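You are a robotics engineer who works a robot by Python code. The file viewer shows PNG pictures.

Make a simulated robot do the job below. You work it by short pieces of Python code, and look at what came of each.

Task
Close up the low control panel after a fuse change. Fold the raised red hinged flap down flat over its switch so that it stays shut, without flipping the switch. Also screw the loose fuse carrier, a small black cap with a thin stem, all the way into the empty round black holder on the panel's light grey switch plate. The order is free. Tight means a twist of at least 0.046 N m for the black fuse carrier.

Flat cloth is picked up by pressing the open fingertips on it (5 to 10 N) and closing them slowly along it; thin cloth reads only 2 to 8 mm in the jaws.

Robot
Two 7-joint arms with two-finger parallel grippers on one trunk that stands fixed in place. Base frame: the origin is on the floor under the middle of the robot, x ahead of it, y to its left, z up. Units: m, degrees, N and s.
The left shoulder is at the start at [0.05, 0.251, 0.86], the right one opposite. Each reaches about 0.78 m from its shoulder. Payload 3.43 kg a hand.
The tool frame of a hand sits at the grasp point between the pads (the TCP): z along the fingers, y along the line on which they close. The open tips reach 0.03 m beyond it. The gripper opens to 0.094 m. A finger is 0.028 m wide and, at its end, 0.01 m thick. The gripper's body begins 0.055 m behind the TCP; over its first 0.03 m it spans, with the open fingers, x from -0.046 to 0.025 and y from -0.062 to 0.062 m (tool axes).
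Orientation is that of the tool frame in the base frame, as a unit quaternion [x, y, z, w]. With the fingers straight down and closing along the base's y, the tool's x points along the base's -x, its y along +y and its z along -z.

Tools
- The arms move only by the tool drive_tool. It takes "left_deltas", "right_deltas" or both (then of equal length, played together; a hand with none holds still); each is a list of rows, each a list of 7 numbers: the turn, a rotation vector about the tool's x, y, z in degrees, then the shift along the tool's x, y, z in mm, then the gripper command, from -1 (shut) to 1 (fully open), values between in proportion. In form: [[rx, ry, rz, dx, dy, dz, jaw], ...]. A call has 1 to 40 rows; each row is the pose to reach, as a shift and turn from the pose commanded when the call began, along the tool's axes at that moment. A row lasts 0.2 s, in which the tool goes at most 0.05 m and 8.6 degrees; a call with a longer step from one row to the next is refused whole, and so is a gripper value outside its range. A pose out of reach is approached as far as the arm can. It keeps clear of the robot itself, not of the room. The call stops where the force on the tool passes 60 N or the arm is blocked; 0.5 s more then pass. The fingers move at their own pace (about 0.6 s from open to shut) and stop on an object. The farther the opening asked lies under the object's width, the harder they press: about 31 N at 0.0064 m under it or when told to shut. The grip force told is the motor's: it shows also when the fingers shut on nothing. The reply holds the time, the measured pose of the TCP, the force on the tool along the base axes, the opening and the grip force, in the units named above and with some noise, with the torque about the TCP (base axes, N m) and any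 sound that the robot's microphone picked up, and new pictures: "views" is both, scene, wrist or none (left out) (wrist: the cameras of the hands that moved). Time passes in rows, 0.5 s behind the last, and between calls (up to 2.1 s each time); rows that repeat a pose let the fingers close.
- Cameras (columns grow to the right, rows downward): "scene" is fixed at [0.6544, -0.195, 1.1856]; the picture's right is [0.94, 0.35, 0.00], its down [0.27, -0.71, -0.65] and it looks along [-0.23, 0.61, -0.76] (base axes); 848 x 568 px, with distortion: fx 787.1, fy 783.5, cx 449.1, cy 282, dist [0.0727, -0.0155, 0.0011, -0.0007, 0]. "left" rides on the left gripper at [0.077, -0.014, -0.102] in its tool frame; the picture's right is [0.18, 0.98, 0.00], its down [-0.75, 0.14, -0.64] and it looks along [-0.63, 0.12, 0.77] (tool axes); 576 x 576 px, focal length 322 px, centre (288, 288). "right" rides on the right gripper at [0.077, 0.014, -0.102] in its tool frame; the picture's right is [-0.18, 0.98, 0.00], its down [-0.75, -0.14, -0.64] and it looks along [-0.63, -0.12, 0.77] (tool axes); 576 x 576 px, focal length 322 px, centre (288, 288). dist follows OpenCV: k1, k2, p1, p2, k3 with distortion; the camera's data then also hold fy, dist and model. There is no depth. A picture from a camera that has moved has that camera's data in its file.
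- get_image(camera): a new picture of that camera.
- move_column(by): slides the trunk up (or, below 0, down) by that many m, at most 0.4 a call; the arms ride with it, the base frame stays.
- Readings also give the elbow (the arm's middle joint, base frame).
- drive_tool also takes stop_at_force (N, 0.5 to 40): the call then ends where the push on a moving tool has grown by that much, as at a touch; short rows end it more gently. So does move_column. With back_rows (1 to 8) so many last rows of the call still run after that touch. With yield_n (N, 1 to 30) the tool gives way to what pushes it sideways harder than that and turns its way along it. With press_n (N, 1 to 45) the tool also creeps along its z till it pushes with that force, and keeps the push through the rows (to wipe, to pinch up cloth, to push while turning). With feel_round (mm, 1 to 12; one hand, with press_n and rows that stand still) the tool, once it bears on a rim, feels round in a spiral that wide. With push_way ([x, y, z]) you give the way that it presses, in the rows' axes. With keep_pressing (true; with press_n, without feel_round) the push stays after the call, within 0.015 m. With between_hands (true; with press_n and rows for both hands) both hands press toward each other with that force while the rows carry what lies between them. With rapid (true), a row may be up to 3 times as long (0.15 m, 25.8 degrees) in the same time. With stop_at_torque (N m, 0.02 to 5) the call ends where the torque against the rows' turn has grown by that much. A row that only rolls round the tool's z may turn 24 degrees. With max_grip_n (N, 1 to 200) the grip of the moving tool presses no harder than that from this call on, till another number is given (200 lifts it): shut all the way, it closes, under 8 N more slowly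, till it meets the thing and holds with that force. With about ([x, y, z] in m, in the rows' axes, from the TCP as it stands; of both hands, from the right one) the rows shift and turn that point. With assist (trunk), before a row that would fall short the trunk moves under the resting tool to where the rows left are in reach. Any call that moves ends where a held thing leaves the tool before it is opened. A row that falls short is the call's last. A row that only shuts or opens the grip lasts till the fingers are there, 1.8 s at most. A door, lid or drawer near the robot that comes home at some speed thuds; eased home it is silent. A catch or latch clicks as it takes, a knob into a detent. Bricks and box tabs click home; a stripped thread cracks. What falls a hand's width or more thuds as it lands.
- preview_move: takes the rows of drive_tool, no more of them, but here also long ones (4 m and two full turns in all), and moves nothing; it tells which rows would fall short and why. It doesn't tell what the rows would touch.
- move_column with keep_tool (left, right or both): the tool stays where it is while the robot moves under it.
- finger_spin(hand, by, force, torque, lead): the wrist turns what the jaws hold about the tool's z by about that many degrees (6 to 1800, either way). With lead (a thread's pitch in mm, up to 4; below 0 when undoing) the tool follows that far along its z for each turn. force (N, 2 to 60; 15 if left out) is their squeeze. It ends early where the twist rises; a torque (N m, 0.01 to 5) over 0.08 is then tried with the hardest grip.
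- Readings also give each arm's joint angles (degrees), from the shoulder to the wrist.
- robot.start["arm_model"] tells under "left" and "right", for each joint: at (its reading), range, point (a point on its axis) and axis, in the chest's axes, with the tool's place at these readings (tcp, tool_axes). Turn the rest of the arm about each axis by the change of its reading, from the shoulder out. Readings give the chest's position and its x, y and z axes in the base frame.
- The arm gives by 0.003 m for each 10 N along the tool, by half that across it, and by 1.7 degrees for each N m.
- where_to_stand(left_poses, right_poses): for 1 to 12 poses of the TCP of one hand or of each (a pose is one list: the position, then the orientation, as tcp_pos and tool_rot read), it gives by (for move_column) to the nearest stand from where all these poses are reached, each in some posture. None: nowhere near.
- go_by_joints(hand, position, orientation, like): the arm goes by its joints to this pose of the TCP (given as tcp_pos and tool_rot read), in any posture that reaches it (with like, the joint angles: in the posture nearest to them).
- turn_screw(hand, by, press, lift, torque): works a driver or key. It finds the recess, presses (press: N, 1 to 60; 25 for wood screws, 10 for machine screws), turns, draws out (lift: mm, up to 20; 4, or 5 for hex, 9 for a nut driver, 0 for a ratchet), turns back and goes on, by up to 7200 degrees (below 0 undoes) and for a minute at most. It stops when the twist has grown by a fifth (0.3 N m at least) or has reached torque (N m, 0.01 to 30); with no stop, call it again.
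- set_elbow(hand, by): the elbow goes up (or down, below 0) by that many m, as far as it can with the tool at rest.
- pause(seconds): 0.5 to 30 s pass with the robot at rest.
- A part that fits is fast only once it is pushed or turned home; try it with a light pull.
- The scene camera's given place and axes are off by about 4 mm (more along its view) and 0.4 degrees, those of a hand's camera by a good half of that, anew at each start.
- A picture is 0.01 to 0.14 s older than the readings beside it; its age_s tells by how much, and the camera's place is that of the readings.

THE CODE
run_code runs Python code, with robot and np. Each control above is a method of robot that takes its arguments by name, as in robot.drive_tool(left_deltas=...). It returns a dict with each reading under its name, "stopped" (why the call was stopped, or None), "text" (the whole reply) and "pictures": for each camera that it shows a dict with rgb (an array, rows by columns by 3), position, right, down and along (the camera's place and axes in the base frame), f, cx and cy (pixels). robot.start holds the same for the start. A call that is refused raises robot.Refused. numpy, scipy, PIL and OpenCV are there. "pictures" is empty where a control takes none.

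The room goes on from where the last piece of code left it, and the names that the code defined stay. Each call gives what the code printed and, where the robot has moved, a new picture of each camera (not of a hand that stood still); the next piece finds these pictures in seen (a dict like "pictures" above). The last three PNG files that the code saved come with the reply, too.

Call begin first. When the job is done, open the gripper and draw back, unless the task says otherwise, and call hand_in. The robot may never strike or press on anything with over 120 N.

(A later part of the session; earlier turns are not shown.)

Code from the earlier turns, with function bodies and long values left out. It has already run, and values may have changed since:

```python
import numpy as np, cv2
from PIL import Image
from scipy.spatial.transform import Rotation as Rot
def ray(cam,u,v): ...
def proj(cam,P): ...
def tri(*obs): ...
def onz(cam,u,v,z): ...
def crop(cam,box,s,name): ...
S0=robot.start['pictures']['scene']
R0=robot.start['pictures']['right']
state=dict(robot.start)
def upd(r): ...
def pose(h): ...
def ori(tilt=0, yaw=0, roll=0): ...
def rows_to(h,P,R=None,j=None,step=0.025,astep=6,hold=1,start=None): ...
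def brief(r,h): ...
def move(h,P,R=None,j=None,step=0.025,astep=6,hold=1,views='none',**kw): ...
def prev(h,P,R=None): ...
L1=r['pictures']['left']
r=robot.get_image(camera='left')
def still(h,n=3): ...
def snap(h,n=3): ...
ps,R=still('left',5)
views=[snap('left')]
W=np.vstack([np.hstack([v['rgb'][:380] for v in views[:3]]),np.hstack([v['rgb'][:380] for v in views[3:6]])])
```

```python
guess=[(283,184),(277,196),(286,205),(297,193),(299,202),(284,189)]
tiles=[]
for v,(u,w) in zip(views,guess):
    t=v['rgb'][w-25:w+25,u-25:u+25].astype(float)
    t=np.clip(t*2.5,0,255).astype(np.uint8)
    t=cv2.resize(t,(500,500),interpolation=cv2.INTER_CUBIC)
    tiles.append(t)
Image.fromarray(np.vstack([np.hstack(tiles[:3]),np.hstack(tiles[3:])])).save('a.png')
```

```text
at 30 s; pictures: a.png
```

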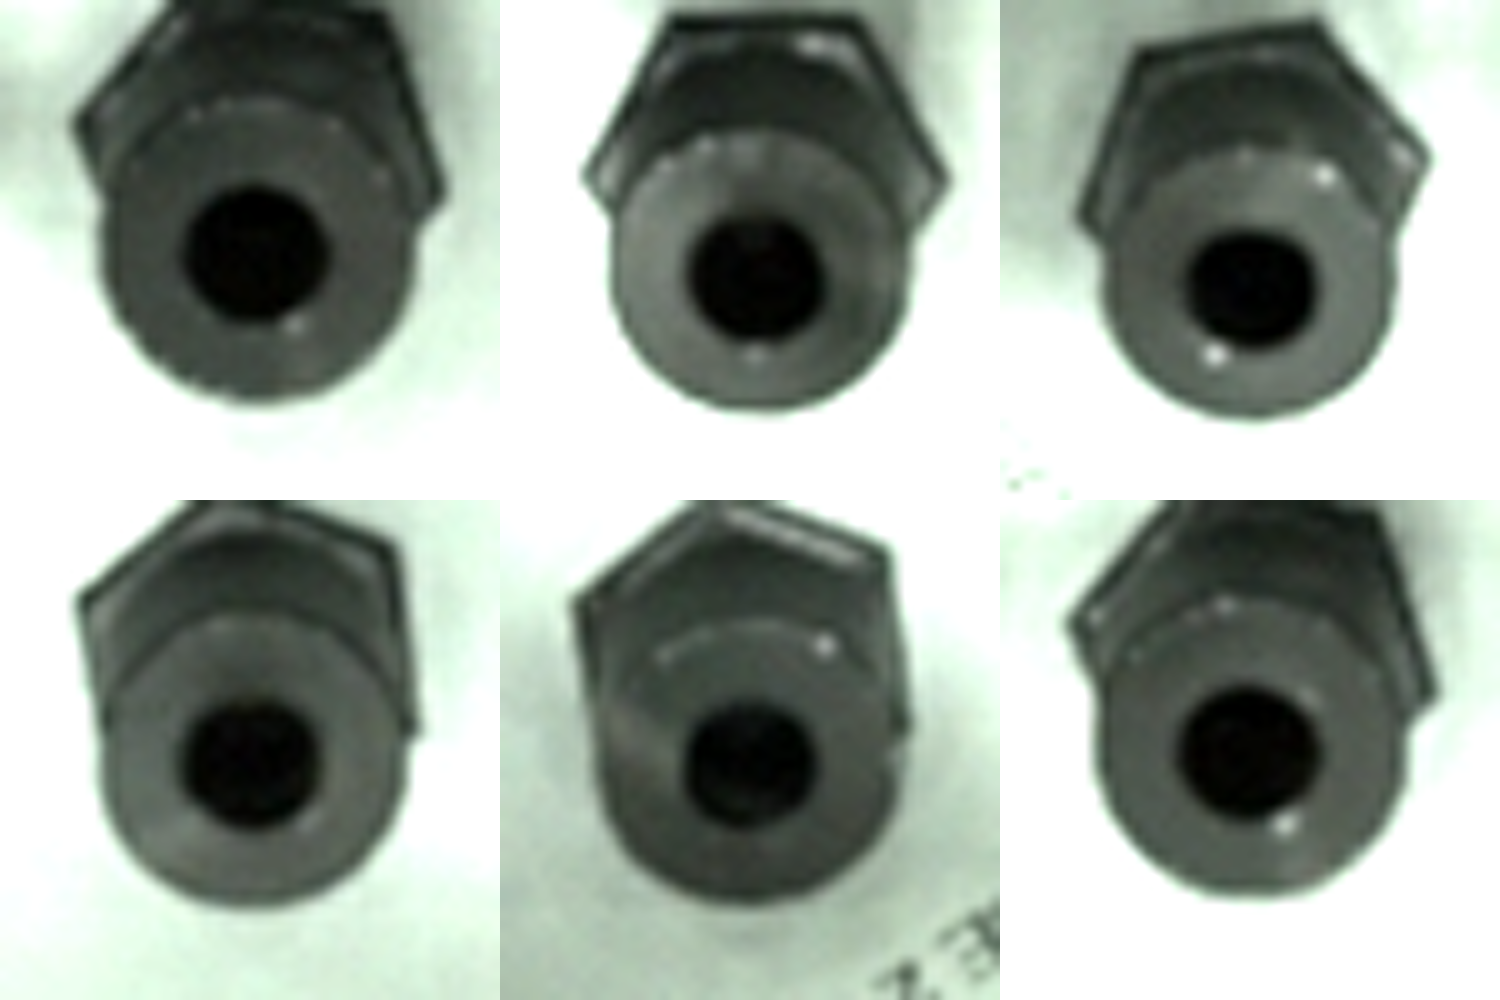

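```python
from scipy.optimize import least_squares
from scipy import ndimage as ndi
def darkc(cam,u,v,r=10,frac=0.5):
    g=cam['rgb'].astype(float).mean(2); u=int(round(u));v=int(round(v))
    t=g[v-r:v+r+1,u-r:u+r+1]
    yy,xx=np.mgrid[-r:r+1,-r:r+1]
    rr=np.hypot(xx,yy)
    lo=np.percentile(t[rr<r*0.35],50); hi=np.percentile(t[(rr>r*0.85)&(rr<=r)],30)
    w=np.clip((hi*0.8+lo*0.2-t)/((hi-lo)*0.6),0,1)*(rr<=r)
    return u+(w*xx).sum()/w.sum(), v+(w*yy).sum()/w.sum(), np.sqrt(w.sum()/np.pi)*2
hc=[darkc(v,*g) for v,g in zip(views,guess)]
print(np.array(hc))
P,res=tri(*[(v,c[0],c[1]) for v,c in zip(views,hc)]); print(P,res)
CP=np.array([0.077,-0.014,-0.102]); CR=np.array([[0.1845,0.9828,0],[-0.7533,0.1414,-0.6422],[-0.6312,0.1185,0.7665]])
def camfromtcp(v):
    c=dict(v); c['position']=v['tcp']+v['R'].apply(CP)
    return c
P2,res=tri(*[(camfromtcp(v),c[0],c[1]) for v,c in zip(views,hc)]); print(P2,res)
for v,c in zip(views,hc):
    print(onz(v,c[0],c[1],0.426),onz(camfromtcp(v),c[0],c[1],0.426), v['position']-camfromtcp(v)['position'])
```

```text
[[283.0293 183.8747  14.029 ]
 [277.3931 198.2658  13.2543]
 [285.5658 208.3568  12.3705]
 [296.6519 193.6242  13.6904]
 [298.4495 203.0844  12.8181]
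 [283.2712 188.7853  13.7355]]
[0.5046 0.2584 0.4418] [array([-0.6, -0.4]), array([1.3, 0.1]), array([1.3, 0.5]), array([ 1.9, -0.2]), array([ 1. , -0.7]), array([2.3, 0.9])]
[0.5055 0.2585 0.4405] [array([-2.7, -0.3]), array([-0.2, -0.7]), array([-1.2,  1. ]), array([-0.8, -0.8]), array([-2.6,  0.7]), array([ 0.5, -0. ])]
[0.5113 0.2597 0.426 ] [0.5114 0.2608 0.426 ] [-0.0008 -0.0012  0.0017]
[0.5071 0.2515 0.426 ] [0.5087 0.2522 0.426 ] [-0.002   0.0001  0.0019]
[0.4992 0.2533 0.426 ] [0.5018 0.2532 0.426 ] [-0.0025  0.0002  0.0002]
[0.5064 0.2653 0.426 ] [0.5058 0.2655 0.426 ] [ 0.0005 -0.0008  0.0015]
[0.4985 0.2634 0.426 ] [0.4993 0.261  0.426 ] [-0.0007  0.0023  0.0002]
[0.5109 0.258  0.426 ] [0.5116 0.2591 0.426 ] [-0.0008 -0.0011  0.0001]
at 30 s; pictures: none, as the robot has not moved
```

```python
def projN(cam,P):
    P=np.asarray(P,float)-cam['position']
    z=P@cam['along'];x=P@cam['right']/z;y=P@cam['down']/z
    if 'dist' in cam:
        k1,k2,p1,p2,k3=cam['dist'];r2=x*x+y*y
        s=1+k1*r2+k2*r2**2+k3*r2**3
        x,y=x*s+2*p1*x*y+p2*(r2+2*x*x),y*s+p1*(r2+2*y*y)+2*p2*x*y
    return np.stack([cam['f']*x+cam['cx'],cam.get('fy',cam['f'])*y+cam['cy']],-1)
X0,X1,Y0,Y1,RES=0.44,0.74,0.11,0.44,0.0005
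def rect(cam,z,X0=X0,X1=X1,Y0=Y0,Y1=Y1,RES=RES):
    xs=np.arange(X0,X1,RES);ys=np.arange(Y0,Y1,RES)
    XX,YY=np.meshgrid(xs,ys,indexing='ij')
    uv=projN(cam,np.stack([XX,YY,np.full_like(XX,z)],-1)).astype(np.float32)
    return cv2.remap(cam['rgb'],uv[...,0],uv[...,1],cv2.INTER_CUBIC)
allv=views+[L1,S0,R0]
rs=[rect(v,0.412) for v in allv]
Image.fromarray(np.vstack([np.hstack(rs[:3]),np.hstack(rs[3:6]),np.hstack(rs[6:9])])).save('a.png')
```

```text
at 30 s; pictures: a.png
```

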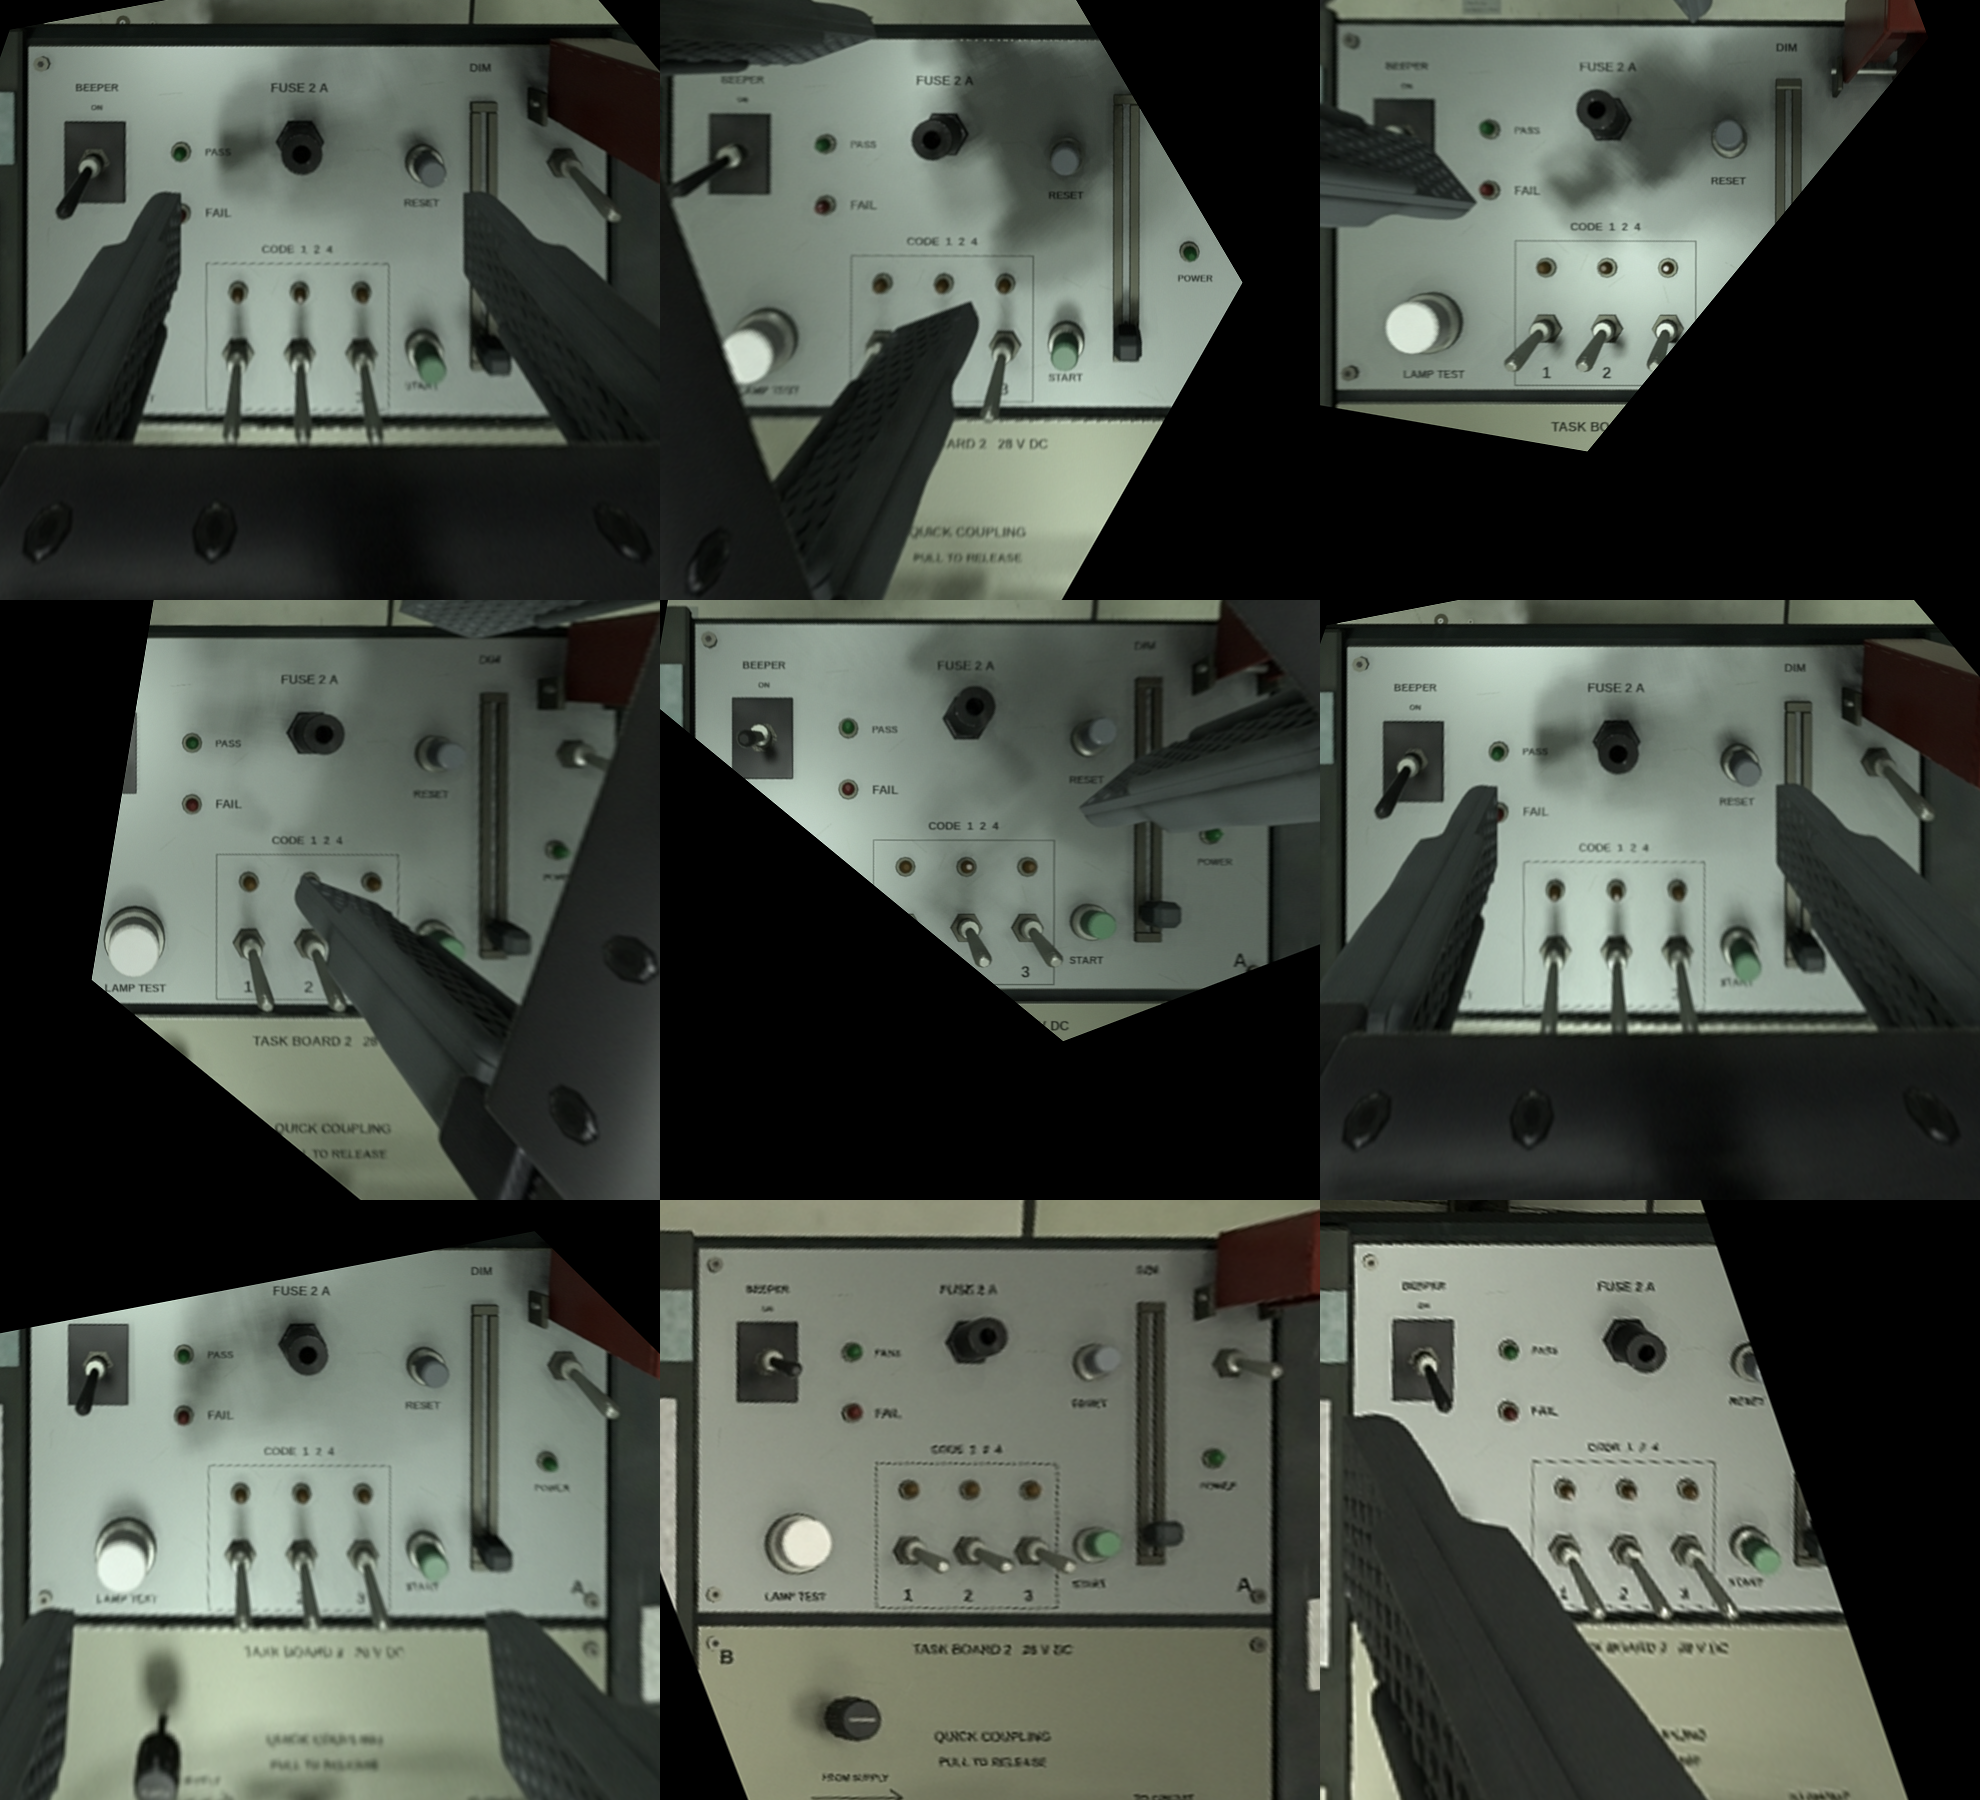

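```python
def hp(im):
    g=im.astype(np.float32).mean(2)+5
    return cv2.GaussianBlur(g,(0,0),0.8)/cv2.GaussianBlur(g,(0,0),6)-1
# name: (view index for template, col,row, half w, half h)
T=dict(fuse=(0,299,88,36,10),beeper=(0,96,88,26,9),dim=(0,481,68,16,9),pas=(0,218,152,16,8),fail=(0,218,213,16,8),reset=(0,421,203,22,8),code=(0,298,249,42,8),
       power=(1,535,278,22,8),start=(1,405,377,22,7),lamp=(2,114,374,36,7),task=(7,310,448,65,9),quick=(7,332,536,64,9),pull=(7,332,562,60,9),
       boxl=(0,207,264,10,10),boxr=(0,388,264,10,10))
H=[hp(r) for r in rs]
off={i:None for i in range(len(allv))}
def match(Hi,tm,c,rad):
    hh,hw=tm.shape[0]//2,tm.shape[1]//2
    x0=max(0,int(c[0])-hw-rad);y0=max(0,int(c[1])-hh-rad)
    sub=Hi[y0:int(c[1])+hh+rad+1,x0:int(c[0])+hw+rad+1]
    if sub.shape[0]<tm.shape[0]+3 or sub.shape[1]<tm.shape[1]+3: return None,0
    m=cv2.matchTemplate(sub,tm,cv2.TM_CCOEFF_NORMED)
    _,mx,_,(x,y)=cv2.minMaxLoc(m)
    if x==0 or y==0 or x==m.shape[1]-1 or y==m.shape[0]-1: return None,0
    dx=0.5*(m[y,x-1]-m[y,x+1])/(m[y,x-1]-2*mx+m[y,x+1]);dy=0.5*(m[y-1,x]-m[y+1,x])/(m[y-1,x]-2*mx+m[y+1,x])
    return np.array([x0+x+dx+hw,y0+y+dy+hh]),mx
TM={k:H[i][r-hh:r+hh+1,c-hw:c+hw+1] for k,(i,c,r,hw,hh) in T.items()}
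for i in range(len(allv)):
    p,s=match(H[i],TM['fuse'],(299,88),30); off[i]=p-[299,88]
obs=[]
for k,(ti,c,r,hw,hh) in T.items():
    line=k
    for i in range(len(allv)):
        p,s=match(H[i],TM[k],np.array([c,r])-off[ti]+off[i],7)
        if p is not None and s>0.6:
            uv=projN(allv[i],[X0+p[1]*RES,Y0+p[0]*RES,0.412]); obs.append((i,k,uv)); line+=' %d:%.2f'%(i,s)
    print(line)
```

```text
fuse 0:1.00 1:0.92 2:0.92 3:0.96 4:0.96 5:0.94 6:0.67 7:0.90 8:0.93
beeper 0:1.00 1:0.75 2:0.92 4:0.97 5:0.98 7:0.95 8:0.92
dim 0:1.00 2:0.98 3:0.93 4:0.94 5:0.99 6:0.98 7:0.88
pas 0:1.00 1:0.76 2:0.75 3:0.79 4:0.76 5:0.96 6:0.64 7:0.72 8:0.73
fail 0:1.00 1:0.96 2:0.98 3:0.97 4:0.98 5:0.96 6:0.97 7:0.92 8:0.92
reset 0:1.00 1:0.94 2:0.97 3:0.95 4:0.80 5:0.96 6:0.97 7:0.90 8:0.76
code 0:1.00 1:0.97 2:0.94 3:0.97 4:0.94 5:0.94 6:0.97 7:0.94 8:0.92
power 1:1.00 4:0.94 6:0.93 7:0.88
start 0:0.75 1:1.00 4:0.91 5:0.73 6:0.79 7:0.84 8:0.81
lamp 2:1.00 6:0.90 7:0.93
task 3:0.89 6:0.86 7:1.00 8:0.64
quick 1:0.65 6:0.83 7:1.00
pull 1:0.89 6:0.85 7:1.00
boxl 0:1.00 1:0.94 2:0.93 3:0.95 4:0.90 5:0.86 6:0.84 7:0.85 8:0.69
boxr 0:1.00 1:0.89 2:0.90 3:0.89 4:0.84 5:0.92 6:0.86 7:0.80 8:0.91
at 30 s; pictures: none, as the robot has not moved
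```

```python
kinds=['left']*7+['scene','right']
def corr(cam,p):
    # p: shift (right,down,along) m, rot (about right,down,along) rad
    B=np.array([cam['right'],cam['down'],cam['along']]).T
    u,_,vt=np.linalg.svd(B);B=u@vt
    B2=B@Rot.from_rotvec(p[3:6]).as_matrix()
    c=dict(cam);c['position']=cam['position']+B@p[:3];c['right'],c['down'],c['along']=B2.T
    return c
def BA(allv,kinds,obs,extra,pv=0.0005,verbose=True):
    names=sorted({k for _,k,_ in obs}); en=sorted({k for _,k,_ in extra})
    ks=['left','scene','right']; nv=len(allv)
    sig={'left':[.0025]*3+[.005]*3,'right':[.0025]*3+[.005]*3,'scene':[.004,.004,.008]+[.007]*3}
    def unpack(x):
        cp={k:x[6*i:6*i+6] for i,k in enumerate(ks)}; o=18
        pl=x[o:o+3];o+=3
        pts={k:np.array([x[o+2*i],x[o+2*i+1],pl[0]+pl[1]*(x[o+2*i]-.55)+pl[2]*(x[o+2*i+1]-.26)]) for i,k in enumerate(names)};o+=2*len(names)
        for i,k in enumerate(en): pts[k]=x[o+3*i:o+3*i+3]
        o+=3*len(en)
        vp=x[o:].reshape(nv,6)
        cams=[corr(allv[i],cp[kinds[i]]+vp[i]) for i in range(nv)]
        return cp,pl,pts,vp,cams
    def f(x):
        cp,pl,pts,vp,cams=unpack(x)
        r=[(projN(cams[i],pts[k])-uv)/0.3 for i,k,uv in obs+extra]
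        r+=[cp[k]/np.array(sig[k]) for k in ks]+[pl[1:]/0.003]+[(vp/np.array([pv]*3+[0.0015]*3)).ravel()]
        return np.concatenate(r)
    x0=[0]*18+[0.41,0,0]
    for k in names:
        i,_,uv=[o for o in obs if o[1]==k][0]; x0+=list(onz(allv[i],uv[0],uv[1],0.41)[:2])
    for k in en:
        i,_,uv=[o for o in extra if o[1]==k][0]; x0+=list(onz(allv[i],uv[0],uv[1],0.43))
    x0+=[0]*(6*nv)
    s=least_squares(f,np.array(x0,float),x_scale=0.001,loss='soft_l1',f_scale=2)
    cp,pl,pts,vp,cams=unpack(s.x)
    if verbose:
        print('rms px',np.sqrt(np.mean(s.fun[:2*len(obs+extra)]**2))*0.3)
        for k in ks: print(k,cp[k][:3]*1000,np.degrees(cp[k][3:]))
        print('plane',pl); print({k:pts[k] for k in en}); print(np.round(vp*1000,2))
    return cp,pl,pts,vp,cams
hL1=darkc(L1,349,76,9);hR0=darkc(R0,526,145,6);hS0=darkc(S0,473.5,397.5,6)
print(hL1,hR0,hS0)
extra=[(i,'hole',np.array(c[:2])) for i,c in enumerate(hc+[hL1,hS0,hR0])]
cp,pl,pts,vp,cams=BA(allv,kinds,obs,extra)
```

```text
(np.float64(348.72502703262194), np.float64(75.63511355903462), np.float64(13.606164969315717)) (np.float64(525.5269225378433), np.float64(145.4705662492992), np.float64(7.375367539204141)) (np.float64(473.24731143662996), np.float64(397.51664088799924), np.float64(6.608873049495286))
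rms px 0.07836250961045846
left [ 0.9825 -0.225  -6.2377] [ 0.0583 -0.0719 -0.1493]
scene [-2.3259 -0.6555  9.2017] [ 0.024  -0.3385  0.0736]
right [ 0.4945 -1.3759 -0.0456] [-0.0237  0.1723 -0.1093]
plane [0.4216 0.0002 0.    ]
{'hole': array([0.5042, 0.2584, 0.4369])}
[[-0.5  -0.33  1.06  0.65 -1.22  0.01]
 [ 0.19 -0.17  0.36  0.35  0.04 -0.72]
 [-0.18  0.41 -0.71 -0.31  0.44 -0.43]
 [ 0.37 -0.1   0.37  0.4   0.93  0.34]
 [-0.03 -0.06 -0.36 -0.03 -0.87  0.36]
 [ 0.69  0.5  -0.4  -0.53  0.46  1.16]
 [-0.45 -0.18 -0.29 -0.43  0.03 -0.94]
 [-0.03 -0.01  0.03  0.02 -0.25  0.06]
 [ 0.02 -0.05 -0.   -0.04  0.26 -0.17]]
at 30 s; pictures: none, as the robot has not moved
```

```python
v2=[]
move('left',[0.52,0.25,0.53],ori(0,0,0))
for P,R in (([0.56,0.26,0.52],ori(35)),([0.55,0.20,0.53],ori(30,-60,60)),([0.53,0.29,0.53],ori(25,70,-70)),([0.64,0.193,0.52],ori(33))):
    rr=robot.preview_move(left_deltas=rows_to('left',P,R,hold=0)); print(rr['text'])
    if 'every row' in rr['text']:
        move('left',P,R,hold=2); v2.append(snap('left',1))
Image.fromarray(np.vstack([np.hstack([v['rgb'][:380] for v in (v2+v2)[:2]]),np.hstack([v['rgb'][:380] for v in (v2+v2)[2:4]])])).save('a.png')
```

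```text
left t 30.7 pos [0.5194 0.2498 0.53  ] z [-0.006  0.004 -1.   ] y [0.006 1.    0.004] F [0.7, -1.0, -0.7] T [0.0, 0.03, 0.0] w 0.0942 gf 0.1 stop None
   joints [60.8, 33.3, -54.8, 79.8, 62.5, -102.3, 35.6] elbow [0.2801, 0.4041, 0.6695] chest [0.001, -0.0008, 0.7857]
every row is in reach
left t 32.4 pos [0.56   0.2608 0.5189] z [ 0.5739 -0.0013 -0.8189] y [-0.0013  1.     -0.0025] F [0.6, -0.2, 0.1] T [0.0, 0.01, 0.0] w 0.0942 gf 0.2 stop None
   joints [48.7, 42.9, -53.7, 97.5, 37.5, -72.7, 45.1] elbow [0.2287, 0.4417, 0.6443] chest [0.001, -0.0008, 0.7857]
every row is in reach
left t 37.8 pos [0.5513 0.1995 0.5306] z [ 0.2562 -0.4319 -0.8648] y [ 0.8062 -0.3981  0.4377] F [-0.2, 0.8, -0.4] T [0.01, -0.01, -0.05] w 0.0942 gf 0.1 stop None
   joints [63.6, 42.7, -66.9, 83.9, 82.7, -64.7, -85.6] elbow [0.2632, 0.438, 0.6919] chest [0.0009, -0.0002, 0.7874]
every row is in reach
left t 42.6 pos [0.5288 0.289  0.5313] z [ 0.1399  0.3977 -0.9068] y [-0.6187 -0.6799 -0.3937] F [-0.2, 0.7, 0.2] T [0.03, 0.0, -0.02] w 0.0942 gf 0.0 stop None
   joints [81.1, 36.8, -92.5, 84.2, 61.8, -93.8, -171.3] elbow [0.2979, 0.4138, 0.7475] chest [-0.0003, 0.0001, 0.7882]
left hand would fall short: row 3, 4, 5, 6, 7, 8, 9, 10, 11, 12, 13, 14, 15, 16, 17, 18, 19, 20, 21, 22, 23 (row 3: joint 7 at its end (1 is at the shoulder); short by 0.007 m and 6.0 degrees; another posture of the arm reaches the last pose; with assist the robot looks for a place from which the rows are in reach)
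at 43 s; pictures: scene, left, a.png
```

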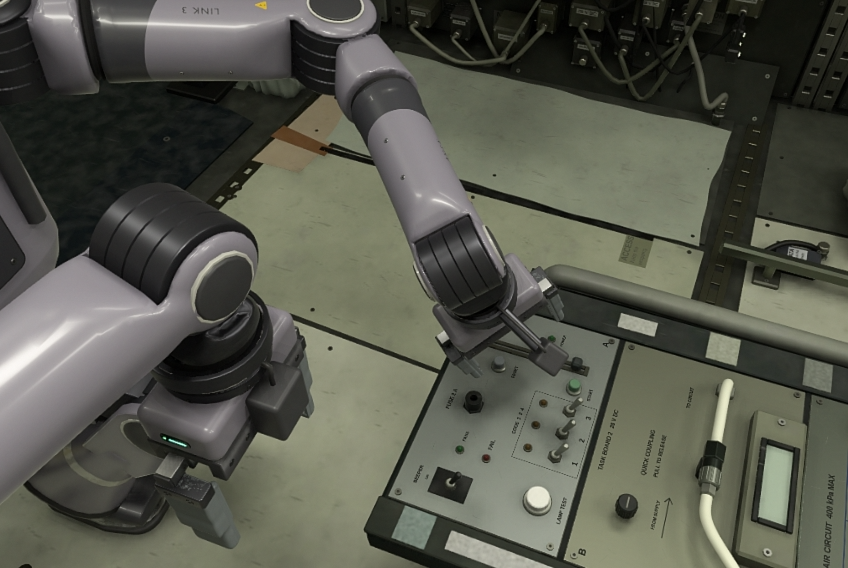

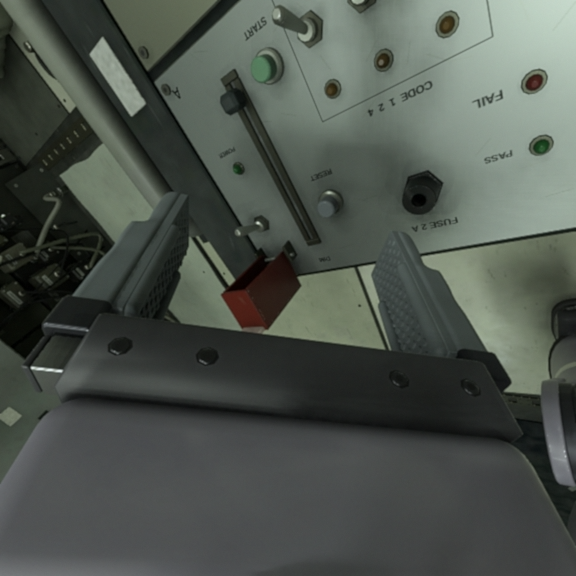

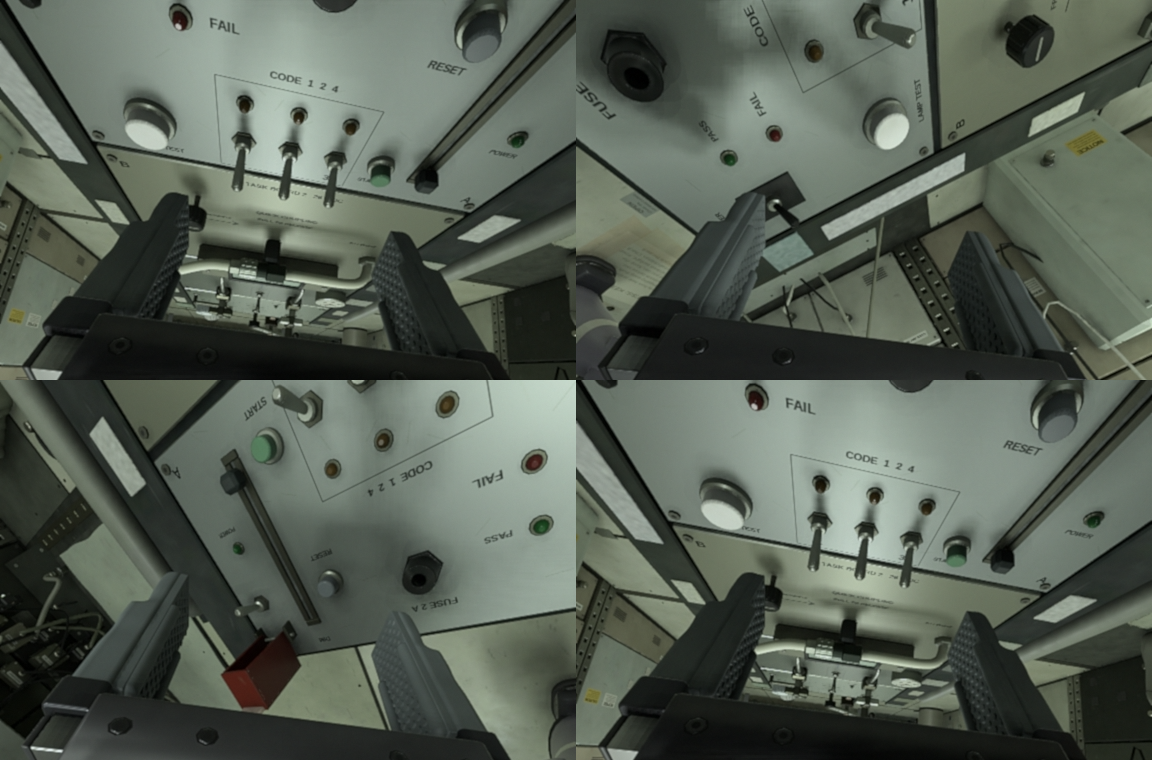

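```python
move('left',[0.52,0.26,0.54],ori(0,0,130),astep=8)
move('left',[0.54,0.24,0.54],ori(15,0,0),astep=8)
move('left',[0.64,0.19,0.53],ori(33),hold=2); v2.append(snap('left',1))
def addviews(newv,kind='left',zp=0.4216):
    global allv,kinds,obs
    for v in newv:
        i=len(allv); allv.append(v); kinds.append(kind)
        c=corr(v,cp[kind]); Hh=hp(rect(c,zp)); line=str(i)
        for k in T:
            if k not in pts: continue
            cc=((pts[k][1]-Y0)/RES,(pts[k][0]-X0)/RES)
            p,s=match(Hh,TM[k],cc,14)
            if p is not None and s>0.7:
                obs.append((i,k,projN(c,[X0+p[1]*RES,Y0+p[0]*RES,zp]))); line+=' %s:%.2f(%.1f,%.1f)'%(k,s,*(p-cc))
        print(line)
addviews(v2)
cp,pl,pts,vp,cams=BA(allv,kinds,obs,extra)
```

```text
left t 46.1 pos [0.5214 0.2612 0.5401] z [ 0.  0. -1.] y [ 0.7707 -0.6372  0.    ] F [-0.1, -0.9, -0.4] T [-0.02, 0.02, -0.01] w 0.0942 gf 0.0 stop None
   joints [74.1, 39.5, -75.2, 80.1, 77.2, -92.2, -90.9] elbow [0.2844, 0.4272, 0.7251] chest [0.0007, -0.001, 0.7847]
left t 49.9 pos [0.5392 0.2409 0.5403] z [ 0.2618 -0.0003 -0.9651] y [0.002  1.     0.0003] F [-0.7, 0.8, 0.5] T [0.01, 0.01, 0.0] w 0.0942 gf 0.1 stop None
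   joints [64.7, 39.4, -64.6, 89.3, 59.9, -87.0, 43.6] elbow [0.2715, 0.4278, 0.6902] chest [0.0007, -0.001, 0.7851]
left t 51.3 pos [0.6398 0.1895 0.5292] z [ 0.5445 -0.0019 -0.8387] y [ 0.0006  1.     -0.0019] F [0.1, 0.0, 0.2] T [0.01, -0.03, 0.0] w 0.0942 gf 0.0 stop None
   joints [65.4, 25.4, -66.4, 71.3, 42.9, -69.0, 43.8] elbow [0.3025, 0.3628, 0.6775] chest [0.0007, -0.001, 0.7851]
9 fail:0.95(-2.1,3.0) reset:0.94(-1.9,2.6) code:0.91(-2.1,2.8) power:0.94(-1.5,2.5) quick:0.78(-1.6,2.7) pull:0.81(-1.3,2.5) boxl:0.94(-2.2,3.0) boxr:0.91(-2.0,2.7)
10 pas:0.77(-2.6,2.8) fail:0.95(-2.5,2.8) lamp:0.96(-1.9,2.3) boxl:0.91(-2.5,2.7)
11 fuse:0.91(-1.6,0.2) dim:0.94(-1.2,0.4) pas:0.75(-1.8,0.4) fail:0.97(-1.7,0.5) reset:0.95(-1.2,0.5) code:0.92(-1.5,0.6) power:0.95(-1.0,0.7) start:0.92(-1.3,0.8) boxl:0.89(-1.7,0.5) boxr:0.90(-1.4,0.6)
12 lamp:0.94(-2.0,4.6) task:0.88(-1.7,4.6) quick:0.86(-1.8,4.7) pull:0.90(-1.4,4.8)
rms px 0.07801537283584031
left [ 1.0493  0.6599 -7.8828] [ 0.0471 -0.1395 -0.1103]
scene [-2.9746 -1.441   4.1385] [ 0.0314 -0.2972  0.1091]
right [-0.9444 -0.5303 -2.0575] [-0.0486  0.1591 -0.0457]
plane [ 0.4224  0.0002 -0.0002]
{'hole': array([0.5044, 0.2581, 0.4378])}
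[[-0.7  -0.32  1.14  0.67 -1.36 -0.15]
 [ 0.26  0.03  0.53  0.24  0.23 -0.81]
 [ 0.17  0.42 -0.61 -0.41  1.   -0.27]
 [ 0.27 -0.35  0.22  0.86  0.96  0.3 ]
 [ 0.18 -0.32 -0.56  0.45 -0.47  0.49]
 [ 0.49  0.49 -0.34 -0.5   0.33  1.  ]
 [-0.89  0.13 -0.15 -0.89  0.02 -1.25]
 [-0.04 -0.02  0.02  0.03 -0.22  0.09]
 [-0.04 -0.02 -0.08 -0.08  0.24 -0.07]
 [ 0.63 -0.02 -0.08 -0.26 -0.35  0.6 ]
 [-0.32  0.48 -0.26 -0.59 -0.43 -0.05]
 [-0.57 -0.2   0.67 -0.03 -0.66 -0.45]
 [ 0.25 -0.24 -0.37  0.54  0.49  0.37]]
at 52 s; pictures: scene, left
```

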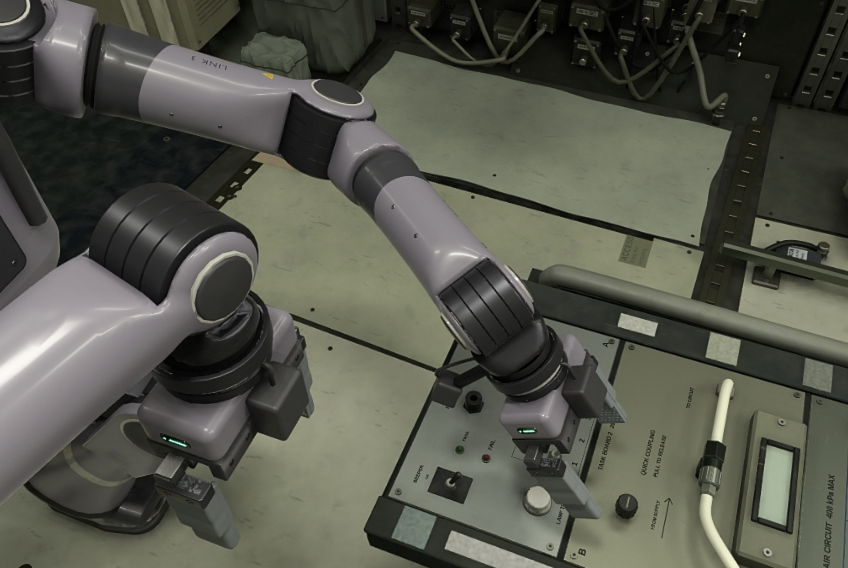

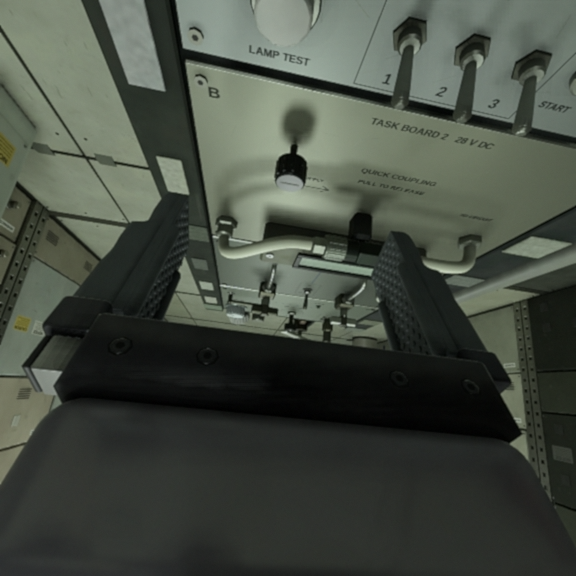

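```python
def tile(cam,u,v,r=35,s=10,gain=1.5):
    u=int(u);v=int(v)
    im=np.pad(cam['rgb'],((r,r),(r,r),(0,0)))
    t=im[v:v+2*r,u:u+2*r].astype(float)
    t=np.clip(255*(t/255)**(1/gain),0,255).astype(np.uint8)
    return cv2.resize(t,(2*r*s,2*r*s),interpolation=cv2.INTER_CUBIC)
def t2p(u,v,x,y,r=35,s=10): return (int(u)-r+(x+.5)/s-.5,int(v)-r+(y+.5)/s-.5)
Image.fromarray(np.vstack([np.hstack([tile(v2[3],291,168),tile(v2[1],452,40)]),np.hstack([tile(L1,229,252),tile(S0,626,506)])])).save('a.png')
```

```text
at 52 s; pictures: a.png
```

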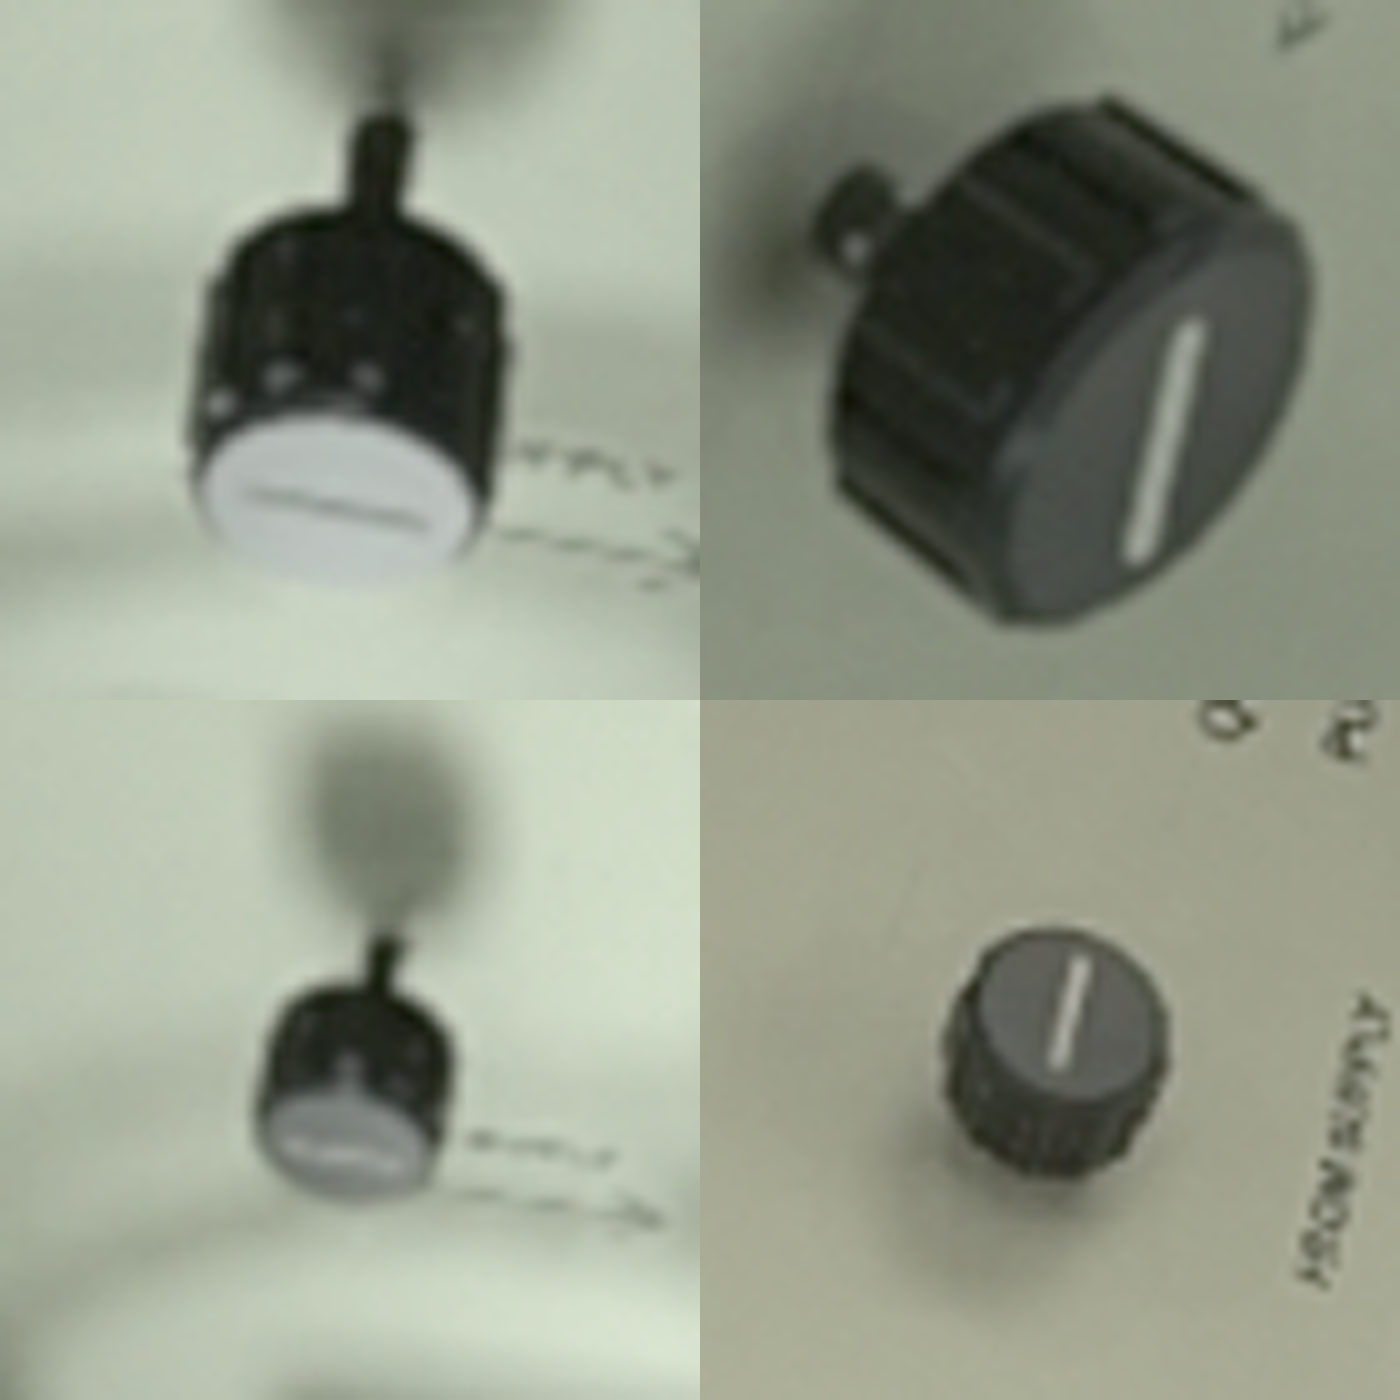

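```python
cA,cB,cL,cS=cams[12],cams[10],cams[6],cams[7]
top=tri((cA,*t2p(291,168,338,508)),(cB,*t2p(452,40,1165-700,440)),(cL,*t2p(229,252,345,1155-700)),(cS,*t2p(626,506,1070-700,1012-700)));print('top',top)
foot=tri((cA,*t2p(291,168,384,130)),(cB,*t2p(452,40,858-700,213)),(cL,*t2p(229,252,387,945-700)));print('foot',foot)
d=(top[0]-cA['position'])@cA['along'];print('cap dia',31.3*d/322.4,'stem',6.0*((foot[0]-cA['position'])@cA['along'])/322.4)
for v,c in zip(cams[:6],hc): print('hole dia',c[2]*((pts['hole']-v['position'])@v['along'])/322.4, end=' ')
print('holder dia',31.5*((pts['hole']-cams[0]['position'])@cams[0]['along'])/322.4)
# cap's lower rim
for h in (0.012,0.014,0.016,0.018):
    c0=top[0]-[0.010,0,h]; print(h,(projN(cA,c0)-[291-35,168-35]+.5)*10)
# finger tips in tool frame
v=allv[12]
for nm,uv in dict(l=(188,195),r=(390,232)).items():
    o,dd=ray(cA,*uv); o=v['R'].inv().apply(o-v['tcp']); dd=v['R'].inv().apply(dd)
    y=-0.0471 if nm=='l' else 0.0471
    print(nm,o+dd*(y-o[1])/dd[1], o+dd*(0.03-o[2])/dd[2])
crop(v,(150,170,450,320),5,'a.png')
```

```text
top (array([0.6885, 0.1903, 0.4515]), [array([0. , 0.2]), array([0.2, 0.2]), array([ 0.1, -0.2]), array([0. , 0.1])])
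foot (array([0.6885, 0.1901, 0.4221]), [array([-0.3,  0.5]), array([-0.9, -0.3]), array([-0.1,  0.2])])
cap dia 0.02007935739738024 stem 0.004012525213035787
hole dia 0.008114240728346283 hole dia 0.007873926648056119 hole dia 0.007572782414500495 hole dia 0.008072401654906754 hole dia 0.007707371772577136 hole dia 0.008001853666499447 holder dia 0.018219293835069175
0.012 [383.7826 252.2696]
0.014 [386.996  225.7617]
0.016 [390.1904 199.41  ]
0.018 [393.366  173.2131]
l [ 0.0144 -0.0471  0.0251] [ 0.012  -0.0483  0.03  ]
r [0.0136 0.0471 0.0248] [0.011  0.0495 0.03  ]
at 52 s; pictures: a.png
```

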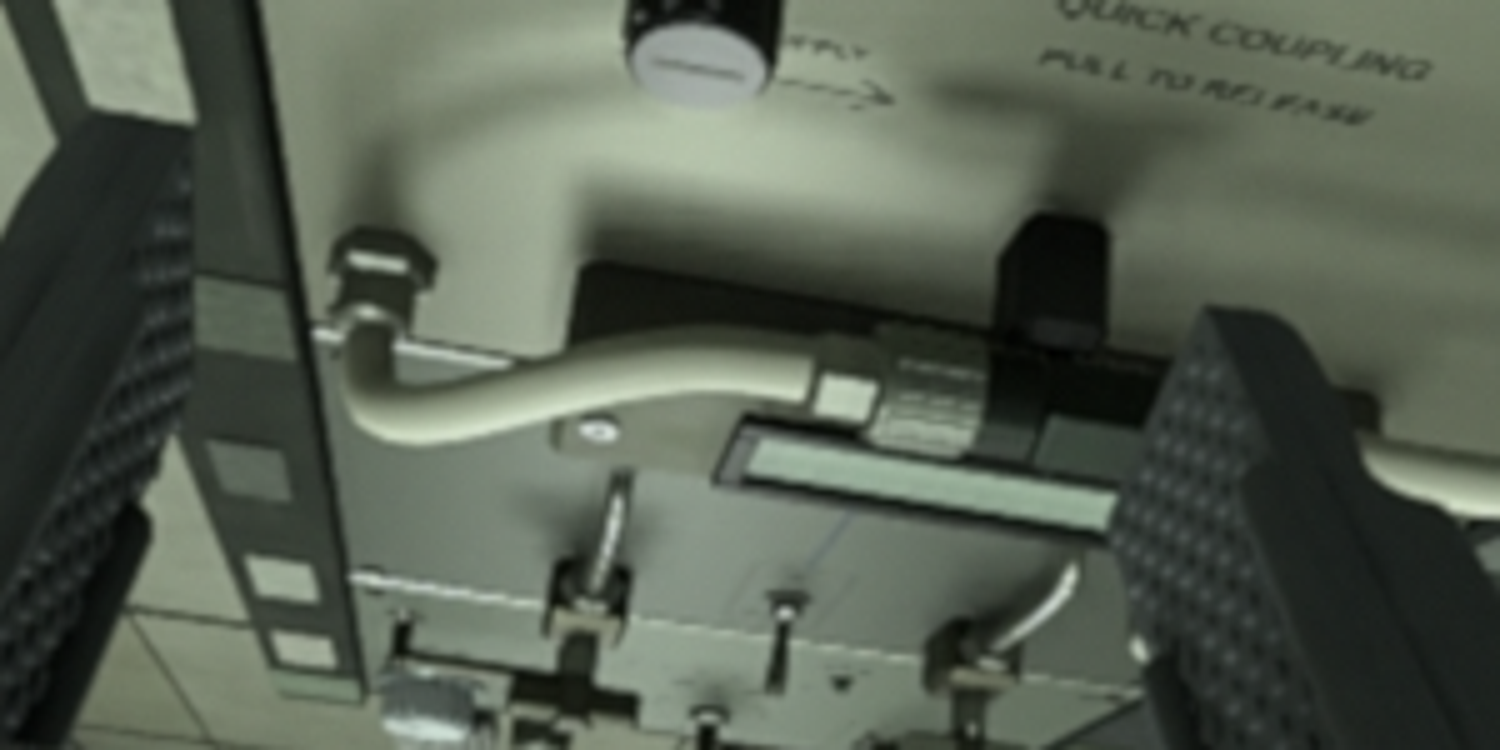

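```python
def jw(w): return -1+2*w/0.0942
# camera in the tool frame
lv=[v for v,k in zip(allv,kinds) if k=='left' and 'tcp' in v]
rel=np.array([v['R'].inv().apply(v['position']-v['tcp']) for v in lv]); print(rel.mean(0),rel.std(0))
CT=dict(f=322.4,cx=288.,cy=288.,position=rel.mean(0))
for k in('right','down','along'): CT[k]=np.mean([v['R'].inv().apply(v[k]) for v in lv],0)
CT=corr(CT,cp['left']); print(CT)
CAR=np.array([0.6885,0.1902,0.444]); TILT=28; RG=ori(TILT); G=0.020
PG=CAR-RG.apply([0,0,G]); print(PG)
prev('left',PG,RG)
move('left',PG-RG.apply([0,0,0.03])+[0,0,0.005],RG,j=jw(0.040),step=0.012,hold=4)
vg=snap('left',1); cg=corr(vg,cp['left'])
print('pred top',projN(cg,top[0]),'foot',projN(cg,foot[0]))
crop(vg,(190,110,390,310),5,'a.png')
```

```text
[ 0.0764 -0.0153 -0.1029] [0.0012 0.0006 0.0007]
{'f': 322.4, 'cx': 288.0, 'cy': 288.0, 'position': array([ 0.081 , -0.0151, -0.1093]), 'right': array([0.1849, 0.9828, 0.003 ]), 'down': array([-0.7532,  0.1437, -0.6419]), 'along': array([-0.6312,  0.1164,  0.7668])}
[0.6791 0.1902 0.4617]
every row is in reach
left t 53.5 pos [0.6656 0.1884 0.493 ] z [ 0.4753  0.0014 -0.8798] y [0.0014 1.     0.0024] F [-0.4, -0.1, 0.6] T [-0.05, -0.01, 0.05] w 0.0397 gf 0.0 stop None
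   joints [66.5, 16.9, -66.2, 52.1, 46.6, -64.5, 34.4] elbow [0.3188, 0.32, 0.6741] chest [0.0007, -0.001, 0.7851]
pred top [289.2142 220.6365] foot [293.2591 177.1479]
at 54 s; pictures: scene, left, a.png
```

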